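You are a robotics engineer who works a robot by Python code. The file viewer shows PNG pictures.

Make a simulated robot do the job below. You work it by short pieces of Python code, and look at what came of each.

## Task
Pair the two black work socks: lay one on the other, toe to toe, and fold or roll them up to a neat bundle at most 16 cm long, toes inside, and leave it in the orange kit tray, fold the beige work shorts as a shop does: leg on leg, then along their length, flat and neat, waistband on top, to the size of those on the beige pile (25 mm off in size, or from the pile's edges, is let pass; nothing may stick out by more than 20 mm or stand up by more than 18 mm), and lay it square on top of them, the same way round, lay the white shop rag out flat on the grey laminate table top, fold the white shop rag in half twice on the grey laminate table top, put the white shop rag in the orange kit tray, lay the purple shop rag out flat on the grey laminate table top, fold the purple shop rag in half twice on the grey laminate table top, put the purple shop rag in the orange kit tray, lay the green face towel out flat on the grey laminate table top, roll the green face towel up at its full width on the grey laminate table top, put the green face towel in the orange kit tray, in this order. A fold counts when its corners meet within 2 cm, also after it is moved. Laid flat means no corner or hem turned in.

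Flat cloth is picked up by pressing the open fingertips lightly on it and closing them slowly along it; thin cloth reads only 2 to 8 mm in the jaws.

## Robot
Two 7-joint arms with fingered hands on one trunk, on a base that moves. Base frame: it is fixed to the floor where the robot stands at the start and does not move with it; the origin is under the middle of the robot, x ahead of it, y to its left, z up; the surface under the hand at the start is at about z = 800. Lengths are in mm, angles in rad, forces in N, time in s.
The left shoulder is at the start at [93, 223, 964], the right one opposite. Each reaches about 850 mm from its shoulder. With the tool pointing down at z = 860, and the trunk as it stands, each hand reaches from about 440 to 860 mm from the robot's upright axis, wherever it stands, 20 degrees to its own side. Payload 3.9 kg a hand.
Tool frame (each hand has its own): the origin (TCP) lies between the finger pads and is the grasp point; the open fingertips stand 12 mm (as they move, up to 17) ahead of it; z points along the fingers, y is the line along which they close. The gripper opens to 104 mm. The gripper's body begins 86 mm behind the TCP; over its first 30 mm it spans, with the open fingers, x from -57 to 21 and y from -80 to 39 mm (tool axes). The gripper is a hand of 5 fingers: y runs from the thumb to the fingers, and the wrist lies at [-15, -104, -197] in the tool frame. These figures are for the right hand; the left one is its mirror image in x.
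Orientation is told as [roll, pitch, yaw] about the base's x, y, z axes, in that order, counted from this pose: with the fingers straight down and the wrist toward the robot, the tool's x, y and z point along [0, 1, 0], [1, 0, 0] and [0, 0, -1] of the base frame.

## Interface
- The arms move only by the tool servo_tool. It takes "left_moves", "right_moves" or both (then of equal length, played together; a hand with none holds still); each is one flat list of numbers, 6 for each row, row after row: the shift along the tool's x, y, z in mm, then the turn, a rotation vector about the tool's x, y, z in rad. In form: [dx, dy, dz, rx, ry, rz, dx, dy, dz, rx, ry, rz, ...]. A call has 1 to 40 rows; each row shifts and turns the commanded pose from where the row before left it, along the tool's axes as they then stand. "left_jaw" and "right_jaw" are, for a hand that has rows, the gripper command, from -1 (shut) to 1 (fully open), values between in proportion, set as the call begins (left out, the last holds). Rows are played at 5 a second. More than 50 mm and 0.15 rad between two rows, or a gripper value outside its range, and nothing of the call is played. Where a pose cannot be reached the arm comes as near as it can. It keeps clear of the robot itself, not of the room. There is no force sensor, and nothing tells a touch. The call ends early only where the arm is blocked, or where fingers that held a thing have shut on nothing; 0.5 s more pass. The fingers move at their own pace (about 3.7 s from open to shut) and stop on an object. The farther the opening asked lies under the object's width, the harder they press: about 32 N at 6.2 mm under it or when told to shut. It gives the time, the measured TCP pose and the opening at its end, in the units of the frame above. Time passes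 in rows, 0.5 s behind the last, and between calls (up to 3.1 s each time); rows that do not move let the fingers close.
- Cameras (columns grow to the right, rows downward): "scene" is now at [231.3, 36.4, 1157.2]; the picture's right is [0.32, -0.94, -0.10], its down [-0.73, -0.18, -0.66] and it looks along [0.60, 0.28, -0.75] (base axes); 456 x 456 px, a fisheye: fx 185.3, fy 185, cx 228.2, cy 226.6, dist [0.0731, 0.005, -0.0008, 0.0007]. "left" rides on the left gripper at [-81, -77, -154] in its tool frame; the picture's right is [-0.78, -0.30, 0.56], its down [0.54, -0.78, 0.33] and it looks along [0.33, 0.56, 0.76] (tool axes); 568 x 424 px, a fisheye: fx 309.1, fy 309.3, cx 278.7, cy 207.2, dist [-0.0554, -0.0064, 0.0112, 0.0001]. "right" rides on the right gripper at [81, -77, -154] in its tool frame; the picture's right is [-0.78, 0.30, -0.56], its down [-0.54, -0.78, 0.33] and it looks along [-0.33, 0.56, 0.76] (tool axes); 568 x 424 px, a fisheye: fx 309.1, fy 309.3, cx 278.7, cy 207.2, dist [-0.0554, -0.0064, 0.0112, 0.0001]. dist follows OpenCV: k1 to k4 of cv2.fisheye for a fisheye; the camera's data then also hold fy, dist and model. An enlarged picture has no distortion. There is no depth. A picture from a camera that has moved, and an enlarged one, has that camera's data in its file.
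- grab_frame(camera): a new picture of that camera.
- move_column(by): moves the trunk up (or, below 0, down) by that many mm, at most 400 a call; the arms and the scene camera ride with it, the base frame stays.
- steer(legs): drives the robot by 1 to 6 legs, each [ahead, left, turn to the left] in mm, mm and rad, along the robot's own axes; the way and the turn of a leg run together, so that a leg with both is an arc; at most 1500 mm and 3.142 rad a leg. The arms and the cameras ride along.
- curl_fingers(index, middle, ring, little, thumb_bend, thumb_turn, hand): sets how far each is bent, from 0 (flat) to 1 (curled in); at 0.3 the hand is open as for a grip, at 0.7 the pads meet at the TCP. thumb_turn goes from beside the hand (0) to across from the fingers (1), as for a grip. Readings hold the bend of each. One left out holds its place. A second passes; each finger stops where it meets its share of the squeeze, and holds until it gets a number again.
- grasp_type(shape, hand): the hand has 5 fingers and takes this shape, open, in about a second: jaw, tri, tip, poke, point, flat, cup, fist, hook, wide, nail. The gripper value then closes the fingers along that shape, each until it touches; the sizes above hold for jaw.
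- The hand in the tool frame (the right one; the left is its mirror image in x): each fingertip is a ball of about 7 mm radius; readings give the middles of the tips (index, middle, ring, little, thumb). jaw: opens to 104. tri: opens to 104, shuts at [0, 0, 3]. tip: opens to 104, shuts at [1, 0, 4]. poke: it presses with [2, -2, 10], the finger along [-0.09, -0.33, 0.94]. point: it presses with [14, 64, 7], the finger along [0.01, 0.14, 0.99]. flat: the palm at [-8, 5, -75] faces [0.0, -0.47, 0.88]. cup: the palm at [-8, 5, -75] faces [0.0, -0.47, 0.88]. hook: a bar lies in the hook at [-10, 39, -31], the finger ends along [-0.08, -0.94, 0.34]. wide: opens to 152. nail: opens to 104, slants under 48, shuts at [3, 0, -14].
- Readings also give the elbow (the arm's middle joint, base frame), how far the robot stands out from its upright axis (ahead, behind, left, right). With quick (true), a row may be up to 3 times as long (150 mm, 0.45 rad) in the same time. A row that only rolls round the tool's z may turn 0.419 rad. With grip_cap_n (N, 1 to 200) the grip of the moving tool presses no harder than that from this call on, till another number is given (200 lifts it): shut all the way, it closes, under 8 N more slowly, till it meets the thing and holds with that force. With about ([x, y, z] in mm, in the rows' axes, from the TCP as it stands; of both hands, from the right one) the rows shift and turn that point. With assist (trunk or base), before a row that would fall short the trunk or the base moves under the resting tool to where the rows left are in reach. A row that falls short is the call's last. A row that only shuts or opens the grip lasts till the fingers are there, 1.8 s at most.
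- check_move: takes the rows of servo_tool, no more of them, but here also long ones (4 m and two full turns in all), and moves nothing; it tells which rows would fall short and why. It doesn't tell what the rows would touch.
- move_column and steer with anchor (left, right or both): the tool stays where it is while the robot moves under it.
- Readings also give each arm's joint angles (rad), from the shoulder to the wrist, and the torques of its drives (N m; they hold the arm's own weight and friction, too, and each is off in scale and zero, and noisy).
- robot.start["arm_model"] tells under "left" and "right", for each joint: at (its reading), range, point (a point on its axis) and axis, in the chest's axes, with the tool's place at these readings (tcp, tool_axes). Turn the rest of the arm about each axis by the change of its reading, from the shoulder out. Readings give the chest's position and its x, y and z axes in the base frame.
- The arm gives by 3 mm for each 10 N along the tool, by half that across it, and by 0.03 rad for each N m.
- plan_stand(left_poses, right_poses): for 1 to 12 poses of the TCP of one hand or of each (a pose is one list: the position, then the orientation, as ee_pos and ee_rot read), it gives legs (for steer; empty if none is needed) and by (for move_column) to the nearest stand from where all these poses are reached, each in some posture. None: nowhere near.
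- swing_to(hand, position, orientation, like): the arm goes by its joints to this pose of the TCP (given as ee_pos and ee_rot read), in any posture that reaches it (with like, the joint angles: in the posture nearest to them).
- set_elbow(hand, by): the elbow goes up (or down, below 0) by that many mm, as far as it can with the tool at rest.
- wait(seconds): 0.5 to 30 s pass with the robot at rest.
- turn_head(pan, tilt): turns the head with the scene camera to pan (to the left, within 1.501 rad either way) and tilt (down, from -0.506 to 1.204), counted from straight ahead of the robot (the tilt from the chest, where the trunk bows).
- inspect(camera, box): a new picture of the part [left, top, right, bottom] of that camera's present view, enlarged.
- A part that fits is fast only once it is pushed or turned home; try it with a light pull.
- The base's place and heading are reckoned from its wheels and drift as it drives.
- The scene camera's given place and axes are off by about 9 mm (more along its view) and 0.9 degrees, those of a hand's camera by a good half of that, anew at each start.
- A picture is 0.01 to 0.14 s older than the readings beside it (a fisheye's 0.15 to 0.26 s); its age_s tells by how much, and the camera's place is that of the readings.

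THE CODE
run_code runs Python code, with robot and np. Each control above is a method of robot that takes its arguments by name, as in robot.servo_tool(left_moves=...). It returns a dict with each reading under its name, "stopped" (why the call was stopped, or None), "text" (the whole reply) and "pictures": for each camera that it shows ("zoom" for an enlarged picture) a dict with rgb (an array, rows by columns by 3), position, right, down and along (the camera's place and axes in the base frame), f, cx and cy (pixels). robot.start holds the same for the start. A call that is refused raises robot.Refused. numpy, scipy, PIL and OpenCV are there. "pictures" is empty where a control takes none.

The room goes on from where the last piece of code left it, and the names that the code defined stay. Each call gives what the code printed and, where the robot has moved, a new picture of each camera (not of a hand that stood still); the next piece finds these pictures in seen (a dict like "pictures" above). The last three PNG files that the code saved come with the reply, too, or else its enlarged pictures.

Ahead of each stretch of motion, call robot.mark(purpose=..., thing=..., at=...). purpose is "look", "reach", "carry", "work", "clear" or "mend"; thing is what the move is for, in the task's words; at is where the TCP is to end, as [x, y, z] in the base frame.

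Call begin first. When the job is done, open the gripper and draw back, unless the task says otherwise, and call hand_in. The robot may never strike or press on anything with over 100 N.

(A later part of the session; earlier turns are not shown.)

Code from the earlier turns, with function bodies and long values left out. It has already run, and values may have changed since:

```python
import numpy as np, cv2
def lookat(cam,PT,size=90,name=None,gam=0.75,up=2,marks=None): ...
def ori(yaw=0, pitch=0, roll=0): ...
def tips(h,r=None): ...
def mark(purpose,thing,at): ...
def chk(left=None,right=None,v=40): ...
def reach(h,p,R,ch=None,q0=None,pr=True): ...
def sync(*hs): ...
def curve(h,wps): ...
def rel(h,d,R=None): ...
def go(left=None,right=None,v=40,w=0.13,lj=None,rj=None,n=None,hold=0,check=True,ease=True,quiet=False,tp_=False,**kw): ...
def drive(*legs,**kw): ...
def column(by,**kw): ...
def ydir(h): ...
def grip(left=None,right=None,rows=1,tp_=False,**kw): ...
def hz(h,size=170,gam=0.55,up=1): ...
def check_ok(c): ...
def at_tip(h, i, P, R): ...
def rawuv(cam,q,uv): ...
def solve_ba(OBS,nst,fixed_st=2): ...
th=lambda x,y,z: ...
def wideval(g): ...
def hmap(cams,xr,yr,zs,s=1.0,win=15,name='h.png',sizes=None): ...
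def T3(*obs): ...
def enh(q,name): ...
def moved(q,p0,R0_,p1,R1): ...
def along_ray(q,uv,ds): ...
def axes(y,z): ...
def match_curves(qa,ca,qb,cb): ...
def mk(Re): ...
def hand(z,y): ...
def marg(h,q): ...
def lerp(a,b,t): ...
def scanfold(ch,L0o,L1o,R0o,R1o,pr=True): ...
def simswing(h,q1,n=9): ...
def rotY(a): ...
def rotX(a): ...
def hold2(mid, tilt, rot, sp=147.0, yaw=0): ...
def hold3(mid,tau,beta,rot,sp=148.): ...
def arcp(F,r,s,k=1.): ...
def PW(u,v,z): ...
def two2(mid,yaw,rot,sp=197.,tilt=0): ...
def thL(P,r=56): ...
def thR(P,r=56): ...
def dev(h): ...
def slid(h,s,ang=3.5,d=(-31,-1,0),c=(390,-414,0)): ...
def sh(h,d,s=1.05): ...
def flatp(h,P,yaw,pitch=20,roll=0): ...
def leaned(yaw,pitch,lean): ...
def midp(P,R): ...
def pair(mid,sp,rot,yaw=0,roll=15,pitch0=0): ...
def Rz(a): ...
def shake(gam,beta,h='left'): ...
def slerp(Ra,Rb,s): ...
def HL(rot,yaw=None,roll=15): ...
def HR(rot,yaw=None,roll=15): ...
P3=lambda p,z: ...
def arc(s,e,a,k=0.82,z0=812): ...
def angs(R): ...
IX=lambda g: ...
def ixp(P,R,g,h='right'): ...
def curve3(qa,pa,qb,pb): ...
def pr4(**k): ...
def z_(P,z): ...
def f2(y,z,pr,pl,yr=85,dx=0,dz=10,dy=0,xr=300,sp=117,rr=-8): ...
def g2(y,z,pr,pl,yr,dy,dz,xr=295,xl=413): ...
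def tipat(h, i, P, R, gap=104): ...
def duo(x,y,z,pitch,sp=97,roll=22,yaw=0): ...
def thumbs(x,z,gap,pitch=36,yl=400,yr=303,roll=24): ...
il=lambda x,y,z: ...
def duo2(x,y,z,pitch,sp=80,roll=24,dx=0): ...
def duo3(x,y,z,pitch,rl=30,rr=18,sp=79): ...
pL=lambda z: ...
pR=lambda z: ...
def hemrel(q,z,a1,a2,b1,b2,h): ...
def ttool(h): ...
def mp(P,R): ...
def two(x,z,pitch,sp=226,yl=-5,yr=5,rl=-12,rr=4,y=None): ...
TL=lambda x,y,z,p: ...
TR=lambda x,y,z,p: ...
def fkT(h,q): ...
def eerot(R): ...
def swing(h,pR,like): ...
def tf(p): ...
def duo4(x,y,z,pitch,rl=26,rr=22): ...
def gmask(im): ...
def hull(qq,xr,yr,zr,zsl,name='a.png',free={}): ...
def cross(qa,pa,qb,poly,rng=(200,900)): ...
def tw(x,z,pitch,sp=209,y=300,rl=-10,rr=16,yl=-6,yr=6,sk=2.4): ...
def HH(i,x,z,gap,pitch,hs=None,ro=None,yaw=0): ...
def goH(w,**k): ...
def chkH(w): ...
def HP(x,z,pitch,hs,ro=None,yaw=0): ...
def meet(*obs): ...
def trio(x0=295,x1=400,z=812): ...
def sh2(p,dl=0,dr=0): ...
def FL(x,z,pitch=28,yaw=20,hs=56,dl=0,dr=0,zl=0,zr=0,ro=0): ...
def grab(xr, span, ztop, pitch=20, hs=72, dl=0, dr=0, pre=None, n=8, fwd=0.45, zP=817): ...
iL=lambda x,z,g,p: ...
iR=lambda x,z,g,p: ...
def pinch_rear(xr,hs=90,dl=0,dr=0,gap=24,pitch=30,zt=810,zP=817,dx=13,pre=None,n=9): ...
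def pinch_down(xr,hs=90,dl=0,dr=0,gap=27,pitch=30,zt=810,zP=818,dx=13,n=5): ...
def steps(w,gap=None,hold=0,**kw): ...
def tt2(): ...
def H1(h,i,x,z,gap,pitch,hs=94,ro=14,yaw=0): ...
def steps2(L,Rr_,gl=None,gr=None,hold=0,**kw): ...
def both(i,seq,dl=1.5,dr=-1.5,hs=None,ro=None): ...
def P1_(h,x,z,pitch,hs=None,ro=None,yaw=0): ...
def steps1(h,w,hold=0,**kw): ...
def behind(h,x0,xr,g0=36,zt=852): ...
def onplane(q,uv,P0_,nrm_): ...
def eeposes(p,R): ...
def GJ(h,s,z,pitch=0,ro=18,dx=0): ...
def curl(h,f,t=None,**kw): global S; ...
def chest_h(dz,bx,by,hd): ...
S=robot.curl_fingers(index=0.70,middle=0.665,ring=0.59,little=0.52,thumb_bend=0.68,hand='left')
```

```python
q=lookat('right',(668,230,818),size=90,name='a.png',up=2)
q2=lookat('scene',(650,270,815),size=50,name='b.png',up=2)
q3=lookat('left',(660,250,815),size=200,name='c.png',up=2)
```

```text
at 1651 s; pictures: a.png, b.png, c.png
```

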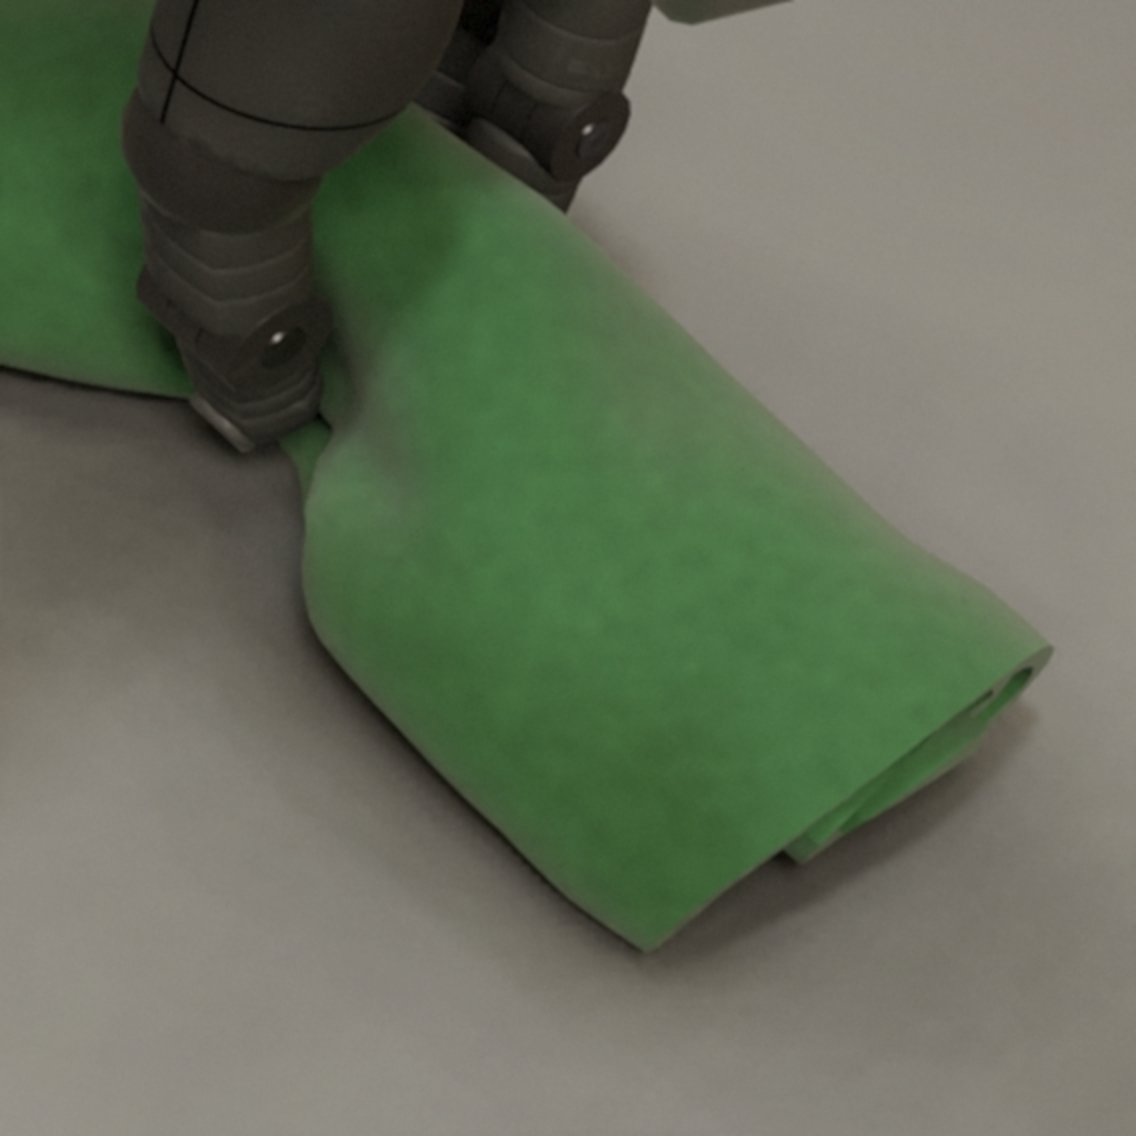

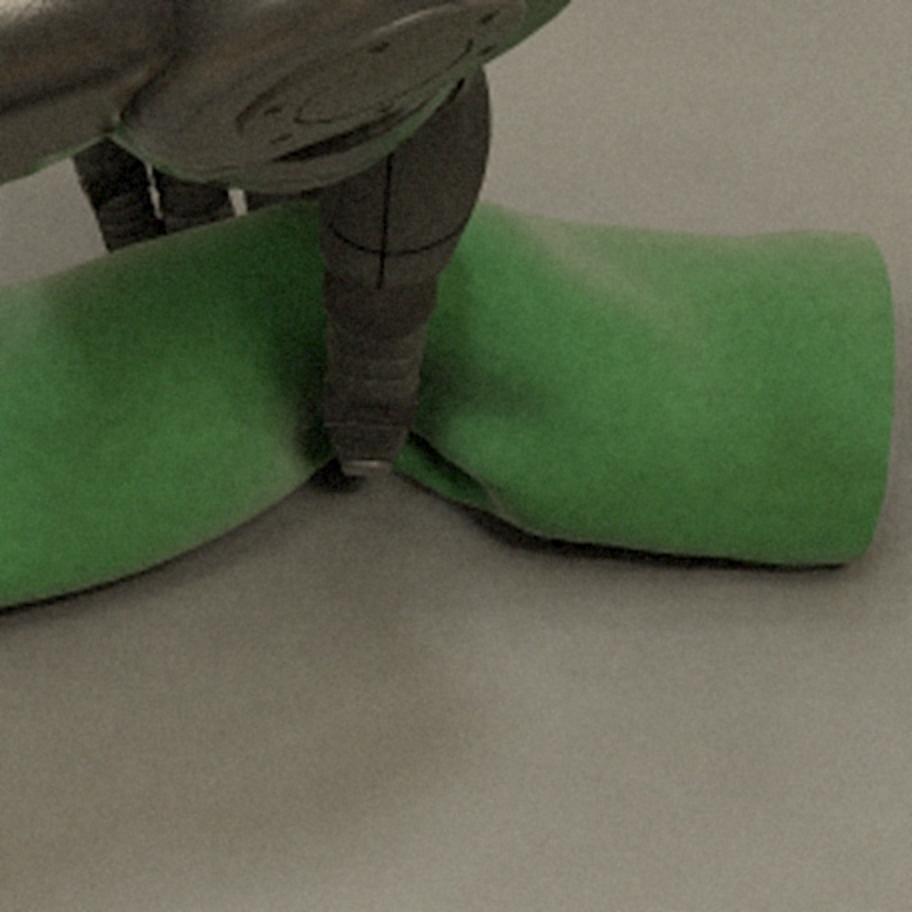

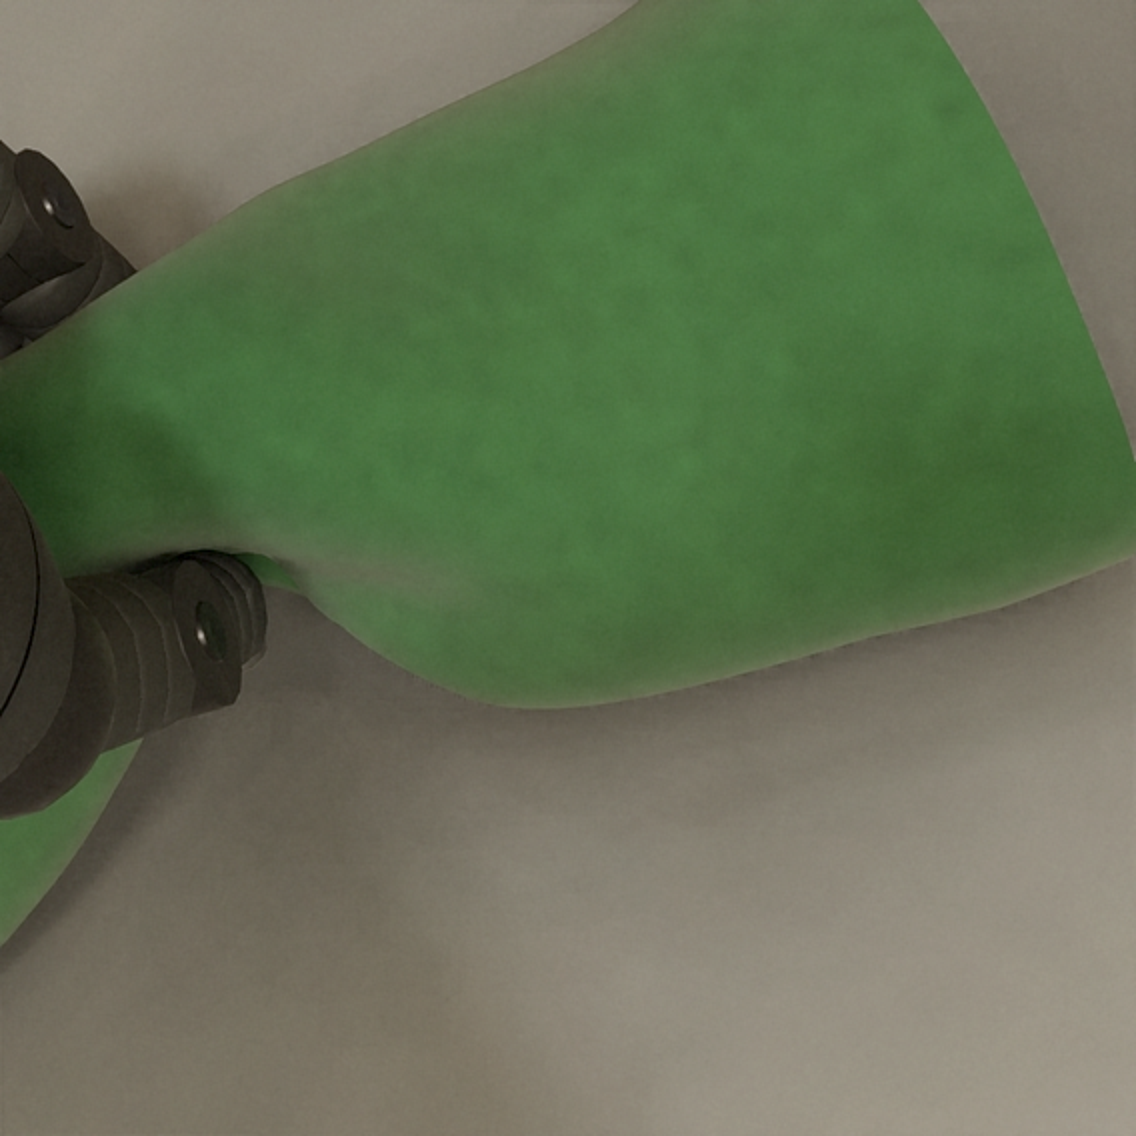

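```python
mark('mend','green face towel',(642,286,821))
go(left=[(np.array([642,286,821.]),ori(6,-4,-2))],n=7,hold=2)
trio(560,760,822)
```

```text
t 1653.0 stopped None baseT [ 49. 280.] 0.02
  left [642.  286.9 822. ] ypr [ 6.2 -3.7 -1.8] gap 12.9 q [ 1.51  0.25 -1.47  1.44  0.83 -1.41  1.32] el [ 410.  570. 1021.]
at 1657 s; pictures: scene, left, a.png, b.png, c.png
```

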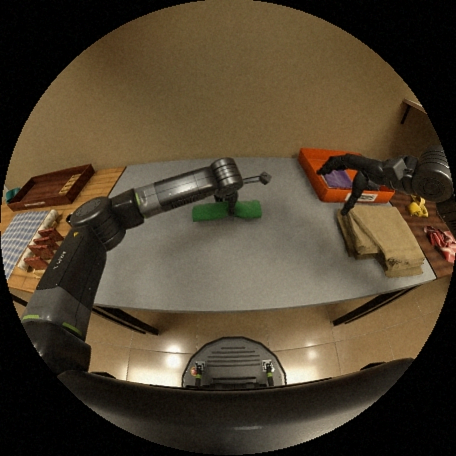

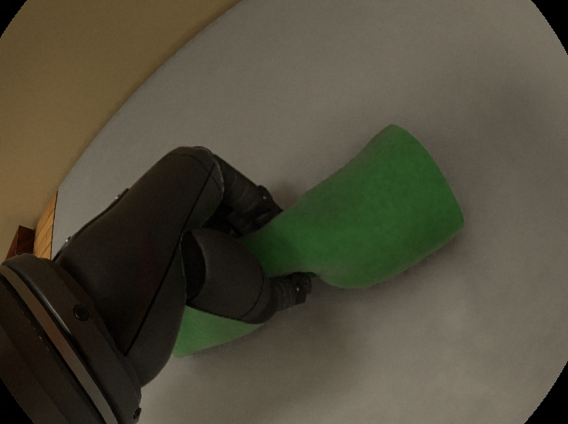

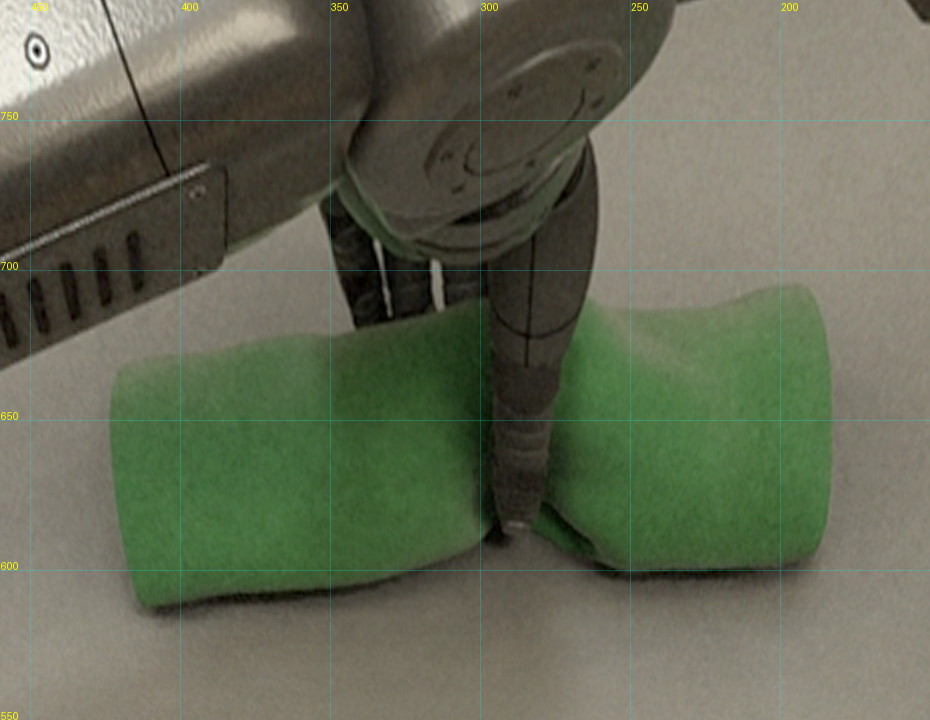

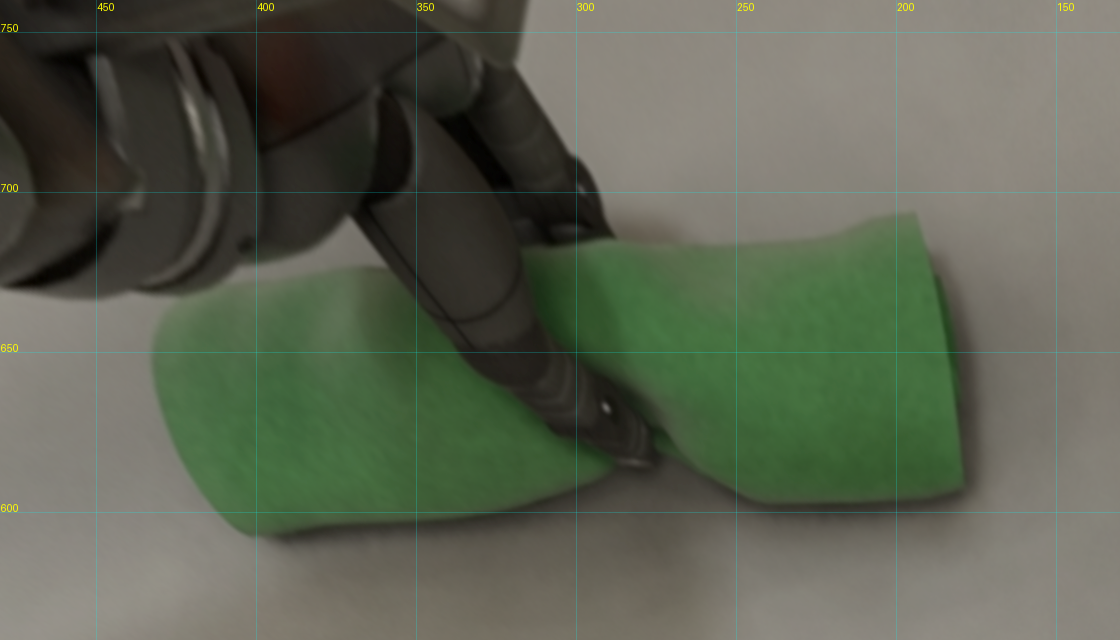

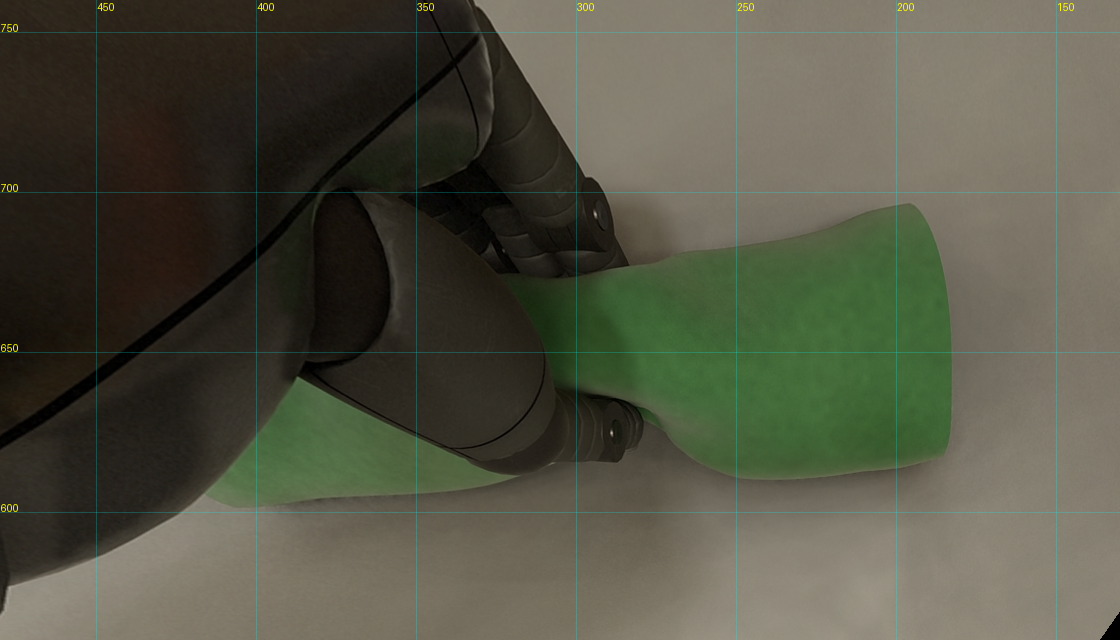

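```python
mark('mend','green face towel',(642,286,821))
curl('left',0.34,0.60)
curl('left',0.30,0.36)
tt2()
trio(560,760,822)
```

```text
I/T L [[680.4, 285.9, 811.3], [589.9, 288.0, 822.8]] R [[564.0, 65.2, 1033.2], [454.3, 31.1, 1003.3]] gaps 76.5 97.0
at 1664 s; pictures: scene, left, a.png, b.png, c.png
```

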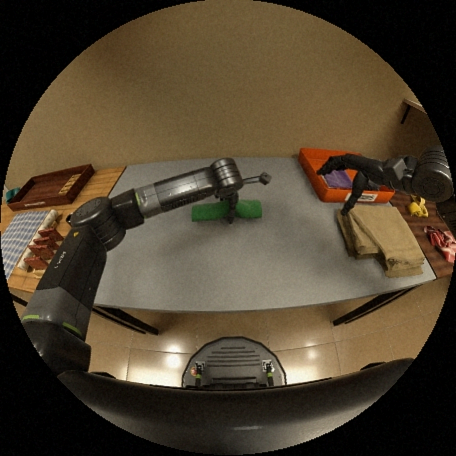

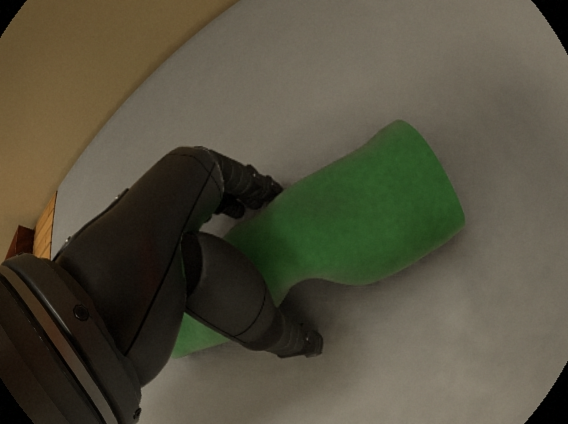

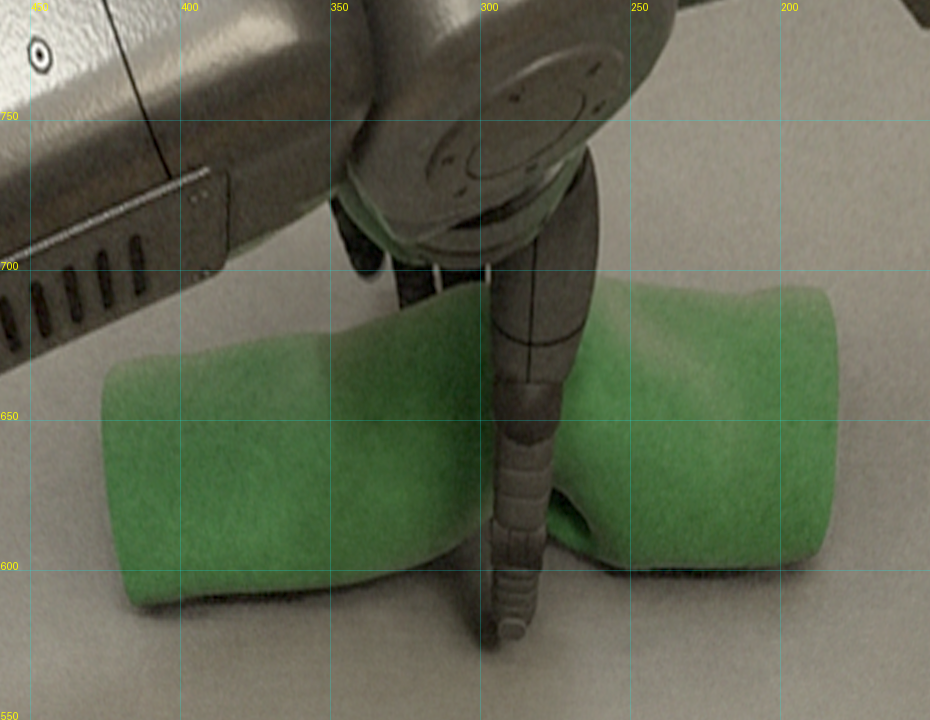

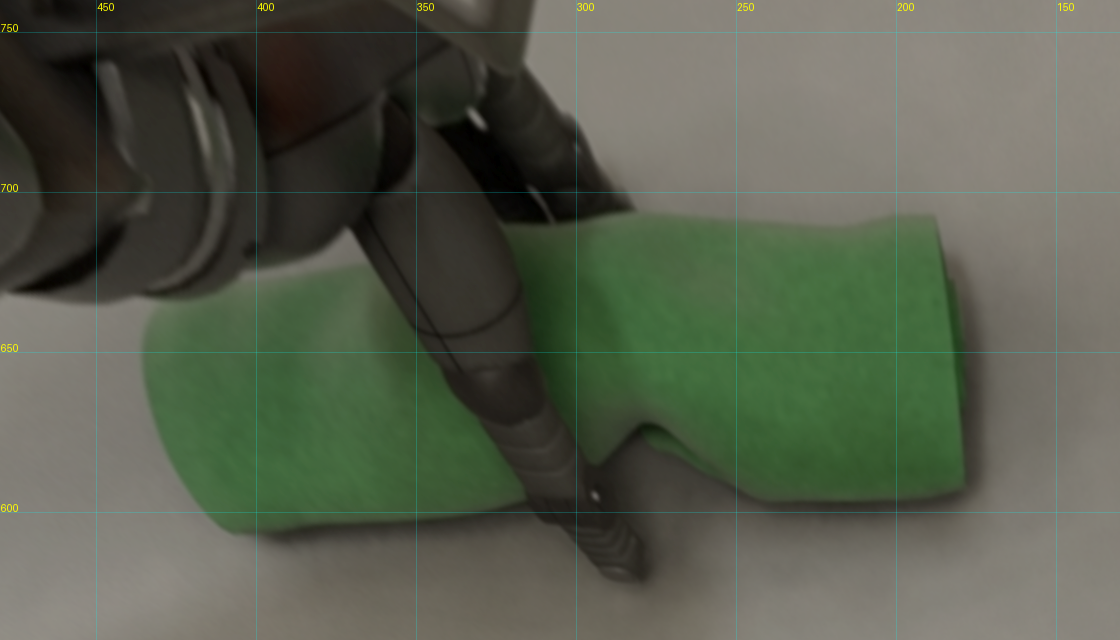

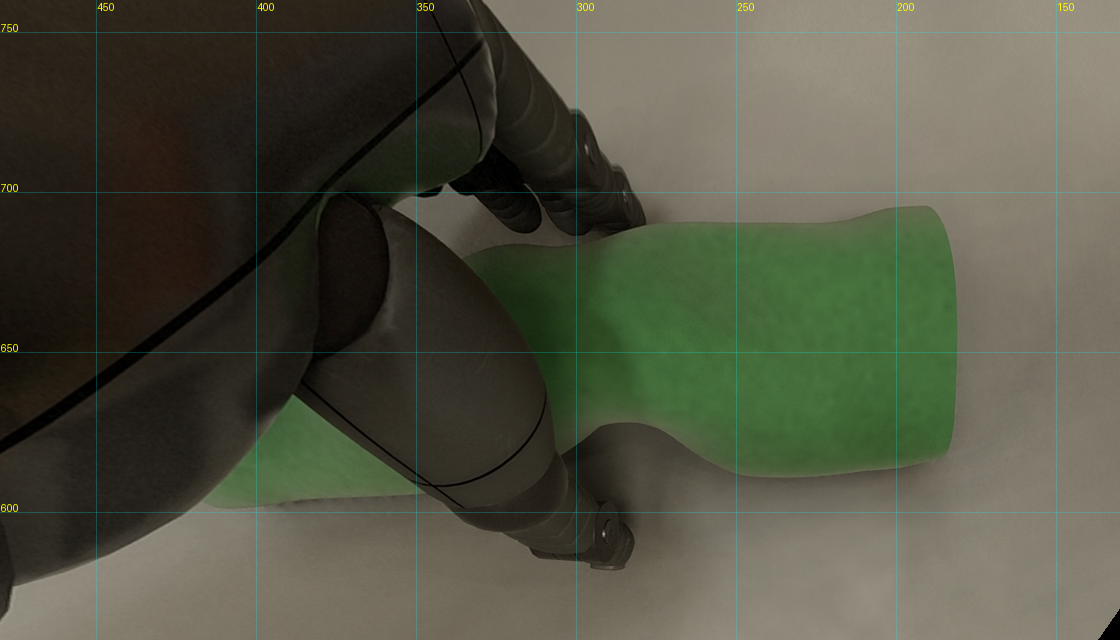

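```python
wl=[(np.array([645,286,835.]),ori(6,-4,-2)),(np.array([645,295,872.]),ori(6,0,-5)),(np.array([640,372,880.]),ori(5,6,-22))]
wr=[(np.array([600,65,960.]),ori(8,10,30)),(np.array([672,100,868.]),ori(3,5,55))]
print(chk(left=wl,right=wr)['text'])
for p,R in wr: reach('right',p,R)
for p,R in wl: reach('left',p,R)
```

```text
Traceback (most recent call last):
  File "code612", line 3, in <module>
    print(chk(left=wl,right=wr)['text'])
          ~~~^^^^^^^^^^^^^^^^^^
ValueError: operands could not be broadcast together with shapes (3,) (2,)
at 1664 s; pictures: none, as the robot has not moved
```

```python
wr=[(np.array([545,52,1000.]),ori(12,13,17)),(np.array([610,70,950.]),ori(8,10,33)),(np.array([672,100,868.]),ori(3,5,55))]
print(chk(left=wl,right=wr)['text'])
for p,R in wr: reach('right',p,R)
for p,R in wl: reach('left',p,R)
```

```text
every row is in reach
left fingertips at the last pose, as now bent (base frame): [[530.0, 588.0, 886.0], [524.0, 602.0, 878.0], [517.0, 617.0, 876.0], [505.0, 636.0, 887.0], [425.0, 552.0, 870.0]]
right fingertips at the last pose, as now bent (base frame): [[649.0, 352.0, 876.0], [654.0, 344.0, 862.0], [661.0, 333.0, 851.0], [666.0, 310.0, 848.0], [543.0, 302.0, 862.0]]
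right [ 545.   52. 1000.] [12. 13. 17.] q [ 1.45  1.28 -1.01  2.12  1.35 -1.02  0.76] err 0.0 0.0 el [ 218. -253. 1061.]
right [610.  70. 950.] [ 8. 10. 33.] q [ 1.13  1.08 -0.81  1.84  1.42 -0.89  0.65] err 0.0 0.0 el [ 255. -226. 1000.]
right [672. 100. 868.] [ 3.  5. 55.] q [ 0.79  0.66 -0.41  1.45  1.49 -0.92  0.37] err 0.0 0.0 el [ 282. -138.  883.]
left [645. 286. 835.] [ 6. -4. -2.] q [ 1.61  0.25 -1.57  1.43  0.94 -1.34  1.36] err 0.0 0.0 el [ 414.  568. 1053.]
left [645. 295. 872.] [ 6. -0. -5.] q [ 1.66  0.33 -1.56  1.54  0.92 -1.34  1.41] err 0.0 0.0 el [ 410.  591. 1070.]
left [640. 372. 880.] [  5.   6. -22.] q [ 1.35  0.69 -1.22  1.81  0.77 -1.12  1.32] err 0.0 0.0 el [343. 697. 997.]
at 1666 s; pictures: scene, left
```

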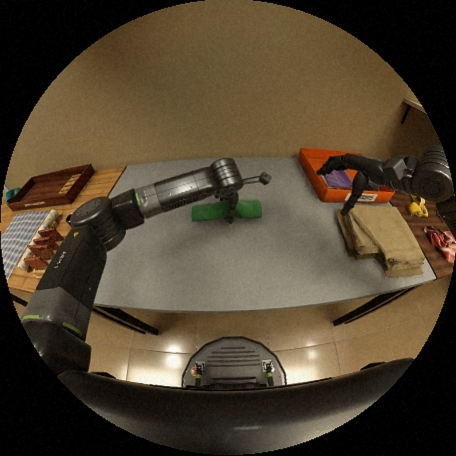

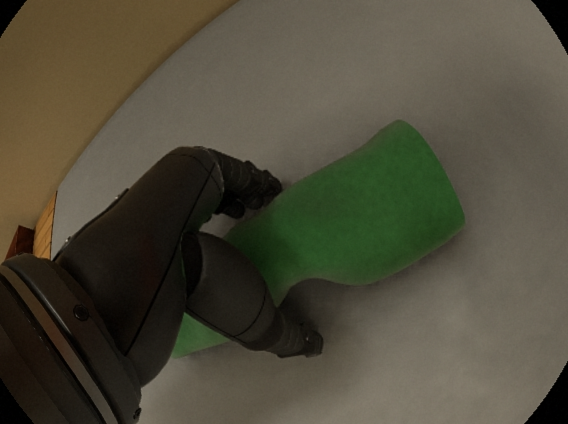

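```python
YW=4
HL=(np.array([642,371,868.]),ori(YW,-8,-20)); HR=(np.array([653,235,868.]),ori(YW,-8,20))
wl=[(np.array([645,286,840.]),ori(6,-4,-2)),(np.array([645,305,872.]),ori(5,-5,-8)),(np.array([643,355,876.]),ori(YW,-7,-18)),HL]
wr=[(np.array([525,65,1005.]),ori(14,12,12)),(np.array([570,120,960.]),ori(10,5,16)),(np.array([630,200,905.]),ori(6,-4,19)),HR]
print(chk(left=wl,right=wr)['text'])
for p,R in wr: reach('right',p,R)
for p,R in wl: reach('left',p,R)
mark('reach','green face towel',HL[0])
go(left=wl,right=wr,lj=1,n=16,hold=2)
tt2()
trio(560,760,825)
```

```text
every row is in reach
left fingertips at the last pose, as now bent (base frame): [[532.0, 587.0, 859.0], [524.0, 601.0, 852.0], [518.0, 616.0, 851.0], [509.0, 635.0, 863.0], [426.0, 552.0, 871.0]]
right fingertips at the last pose, as now bent (base frame): [[584.0, 474.0, 859.0], [590.0, 459.0, 852.0], [597.0, 444.0, 850.0], [603.0, 424.0, 862.0], [480.0, 421.0, 875.0]]
right [ 525.   65. 1005.] [14. 12. 12.] q [ 1.58  1.26 -1.1   2.2   1.31 -1.11  0.82] err 0.0 0.0 el [ 225. -251. 1073.]
right [570. 120. 960.] [10.  5. 16.] q [ 1.59  1.01 -1.25  2.03  1.21 -1.14  0.98] err 0.0 0.0 el [ 296. -211. 1064.]
right [630. 200. 905.] [ 6. -4. 19.] q [ 1.56  0.67 -1.33  1.69  1.17 -1.15  1.07] err 0.0 0.0 el [ 372. -130. 1046.]
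right [653. 235. 868.] [ 4. -8. 20.] q [ 1.5   0.52 -1.34  1.5   1.15 -1.14  1.07] err 0.0 0.0 el [ 393.  -88. 1027.]
left [645. 286. 840.] [ 6. -4. -2.] q [ 1.62  0.25 -1.58  1.43  0.95 -1.35  1.36] err 0.0 0.0 el [ 415.  568. 1057.]
left [645. 305. 872.] [ 5. -5. -8.] q [ 1.65  0.37 -1.52  1.51  1.03 -1.3   1.33] err 0.0 0.0 el [ 406.  604. 1068.]
left [643. 355. 876.] [  4.  -7. -18.] q [ 1.54  0.57 -1.38  1.6   1.09 -1.19  1.23] err 0.0 0.0 el [ 375.  665. 1041.]
left [642. 371. 868.] [  4.  -8. -20.] q [ 1.5   0.62 -1.34  1.6   1.11 -1.16  1.2 ] err 0.0 0.0 el [ 365.  679. 1031.]
t 1672.2 stopped None baseT [ 49. 280.] 0.02
  left [641.9 371.7 867.7] ypr [  4.   -7.9 -20. ] gap 98.0 q [ 1.44  0.6  -1.25  1.62  1.06 -1.22  1.18] el [ 364.  678. 1014.]
  right [653.1 235.8 868.4] ypr [ 3.9 -8.1 19.8] gap 97.0 q [ 1.36  0.48 -1.1   1.52  1.03 -1.28  1.  ] el [388. -74. 988.]
I/T L [[700.8, 369.4, 858.9], [582.0, 366.7, 875.7]] R [[711.7, 246.3, 859.1], [594.9, 232.9, 876.0]] gaps 98.0 97.0
at 1677 s; pictures: scene, right, left, a.png, b.png, c.png
```

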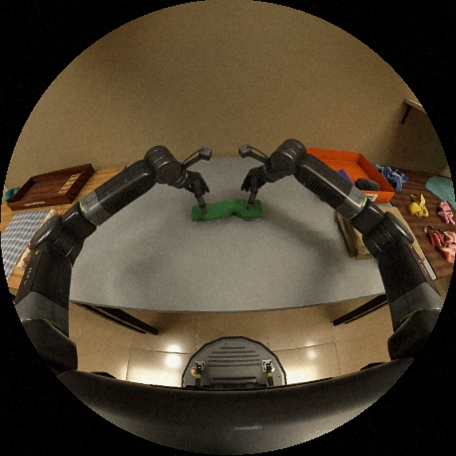

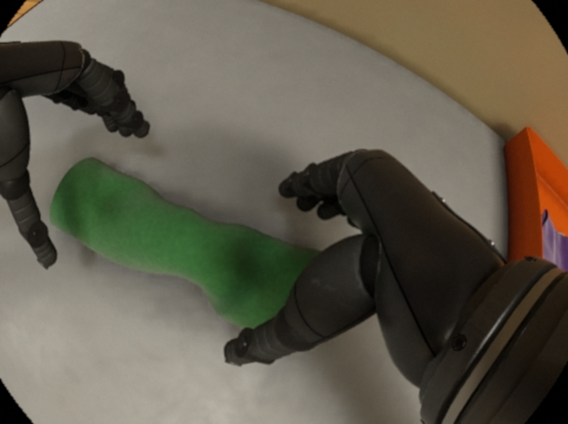

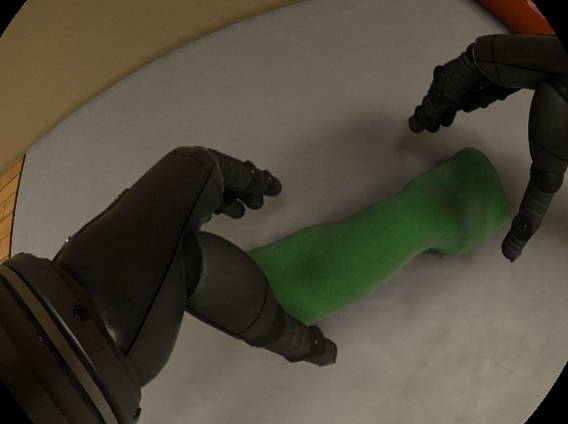

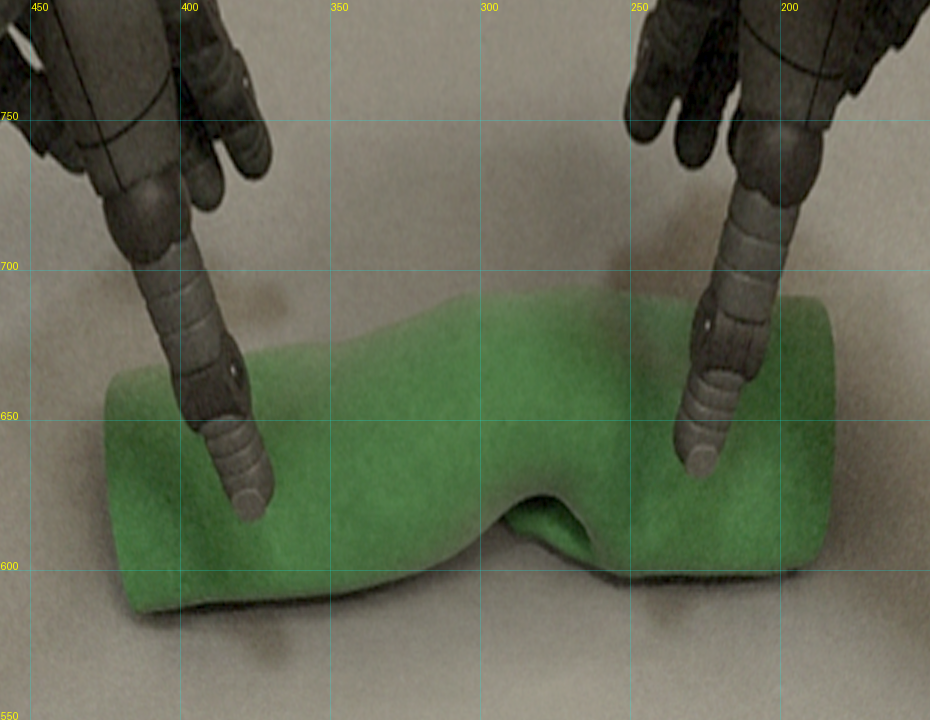

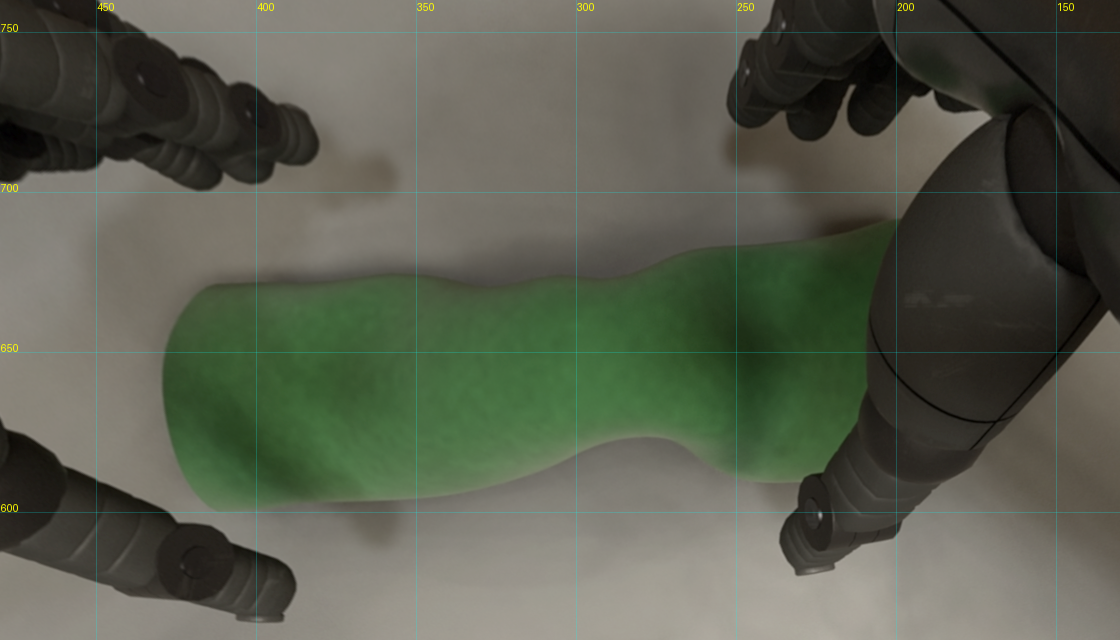

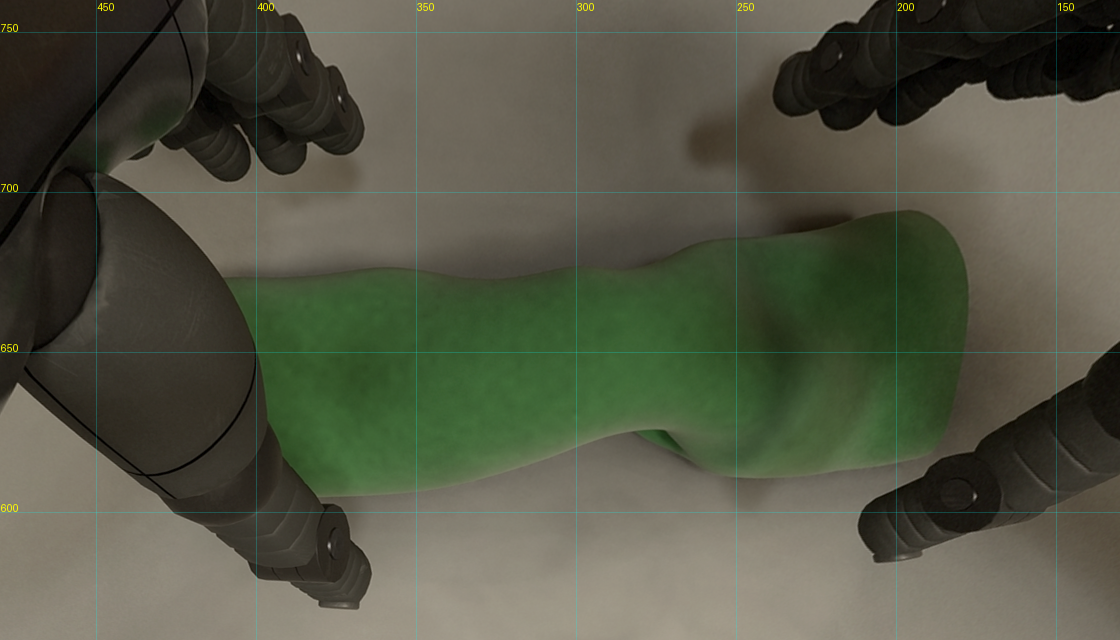

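```python
GL=(np.array([627,371,825.]),ori(YW,-2,-20)); GR=(np.array([637,235,825.]),ori(YW,-2,20))
mark('reach','green face towel',GL[0])
curl('left',0.28,0.64); curl('right',0.28,0.64)
go(left=[(np.array([629,371,852.]),ori(YW,-4,-20)),GL],right=[(np.array([639,235,852.]),ori(YW,-4,20)),GR],n=7,hold=2)
tt2(); print(np.round(tips('left'),0)); print(np.round(tips('right'),0))
trio(560,760,822)
```

```text
t 1681.6 stopped None baseT [ 49. 280.] 0.02
  left [626.8 371.5 824.6] ypr [  4.   -2.  -20.1] gap 63.0 q [ 1.34  0.66 -1.31  1.74  0.86 -1.11  1.3 ] el [346. 693. 990.]
  right [636.9 235.4 825.3] ypr [ 4.  -1.9 19.8] gap 62.9 q [ 1.23  0.55 -1.13  1.66  0.85 -1.16  1.09] el [365. -93. 957.]
I/T L [[687.9, 369.6, 822.6], [610.3, 363.1, 823.9]] R [[697.3, 246.1, 823.4], [619.6, 240.8, 826.0]] gaps 63.0 62.9
[[688. 370. 823.]
 [689. 386. 814.]
 [686. 402. 815.]
 [683. 423. 826.]
 [610. 363. 824.]]
[[697. 246. 823.]
 [699. 231. 816.]
 [702. 213. 815.]
 [697. 192. 826.]
 [620. 241. 826.]]
at 1682 s; pictures: scene, right, left, a.png, b.png, c.png
```

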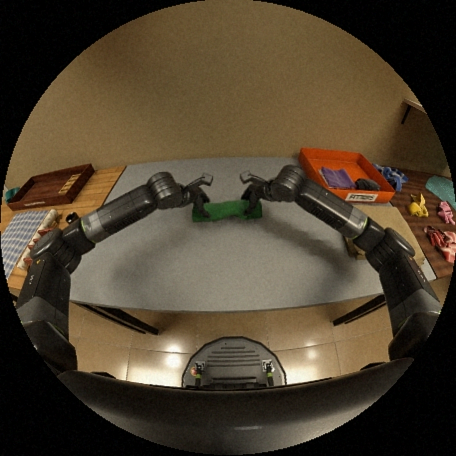

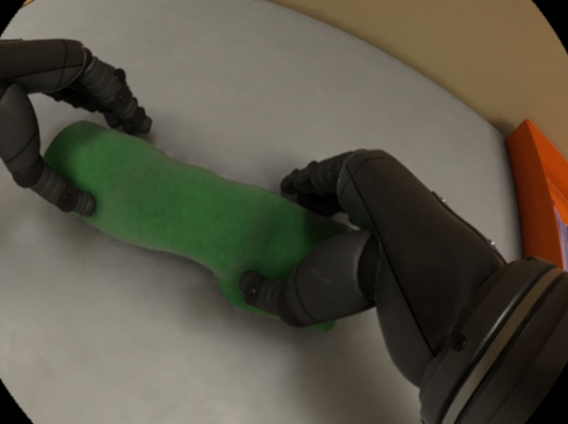

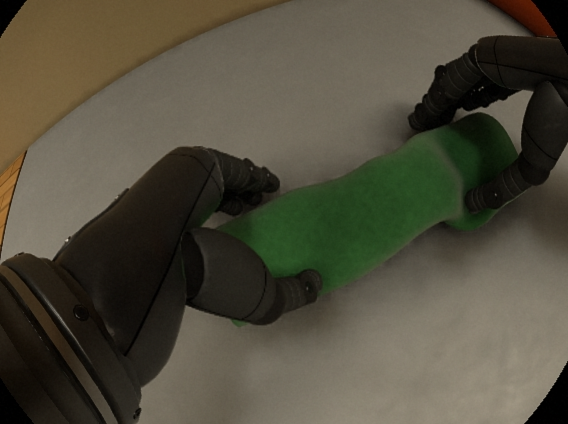

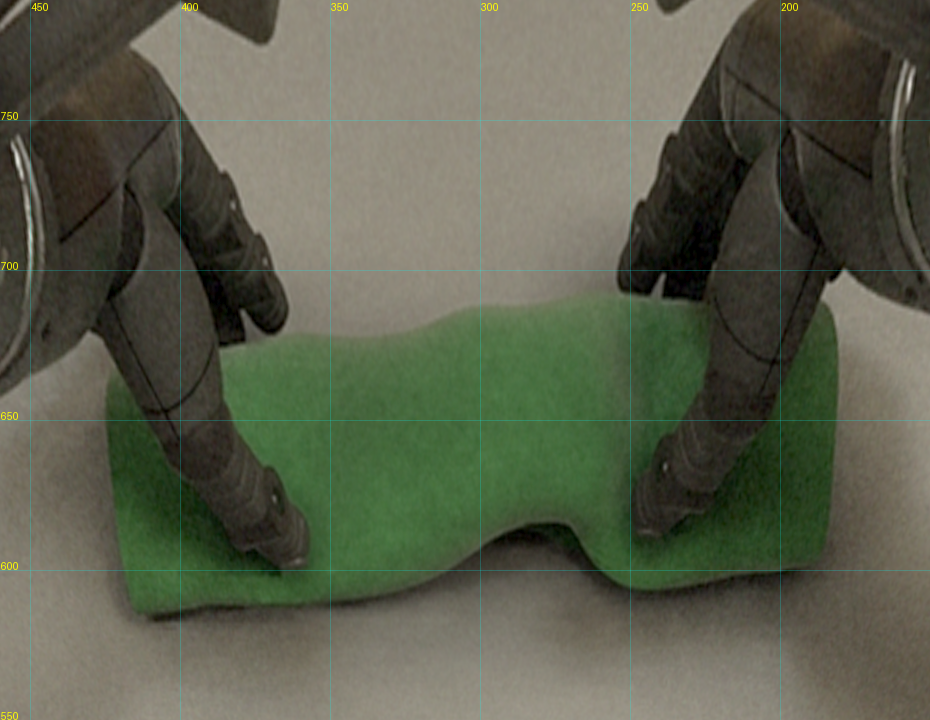

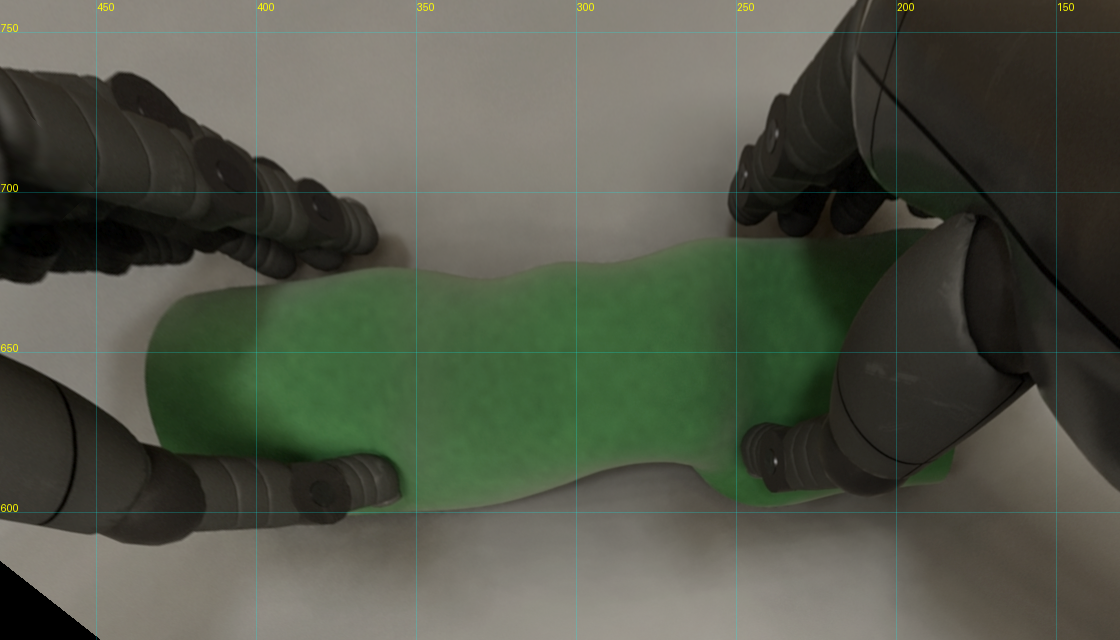

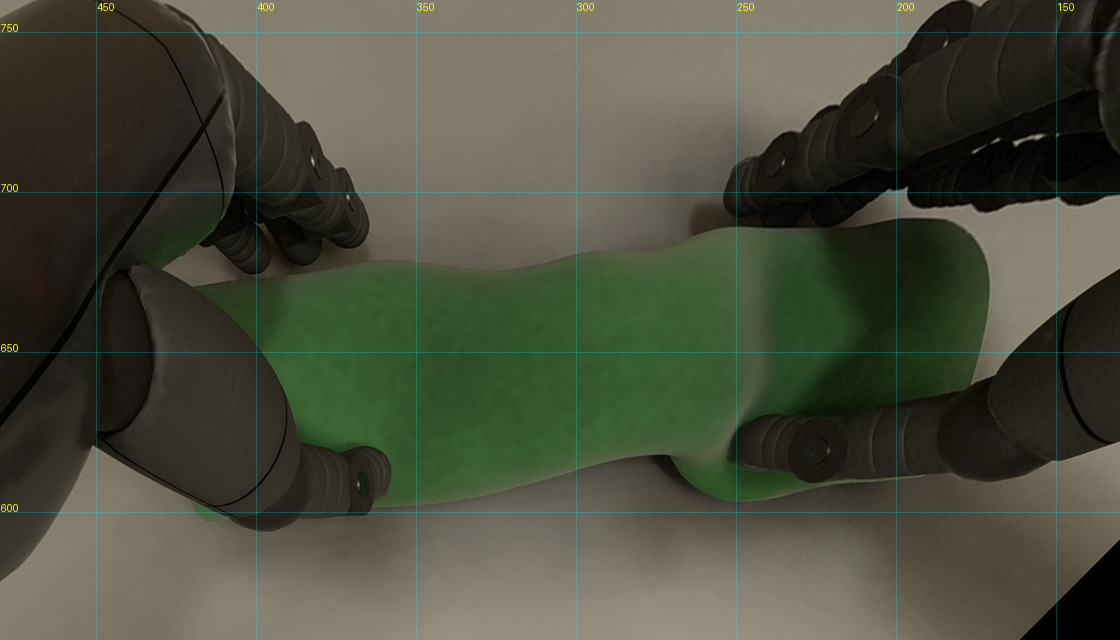

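```python
def fing(h,i,m,r,l,t=None):
    global S
    kw={} if t is None else {'thumb_bend':t}
    S=robot.curl_fingers(index=i,middle=m,ring=r,little=l,hand=h,**kw); return S
mark('reach','green face towel',GL[0])
fing('right',0.52,0.52,0.50,0.46); fing('left',0.52,0.52,0.50,0.46)
tt2(); print(np.round(tips('left'),0)); print(np.round(tips('right'),0))
trio(560,760,826)
```

```text
I/T L [[679.6, 367.3, 820.2], [608.8, 363.9, 823.3]] R [[667.7, 244.3, 822.5], [619.7, 240.8, 826.0]] gaps 54.7 32.9
[[680. 367. 820.]
 [667. 383. 815.]
 [667. 400. 810.]
 [668. 419. 821.]
 [609. 364. 823.]]
[[668. 244. 823.]
 [669. 228. 818.]
 [671. 212. 815.]
 [681. 194. 821.]
 [620. 241. 826.]]
at 1685 s; pictures: scene, right, left, a.png, b.png, c.png
```

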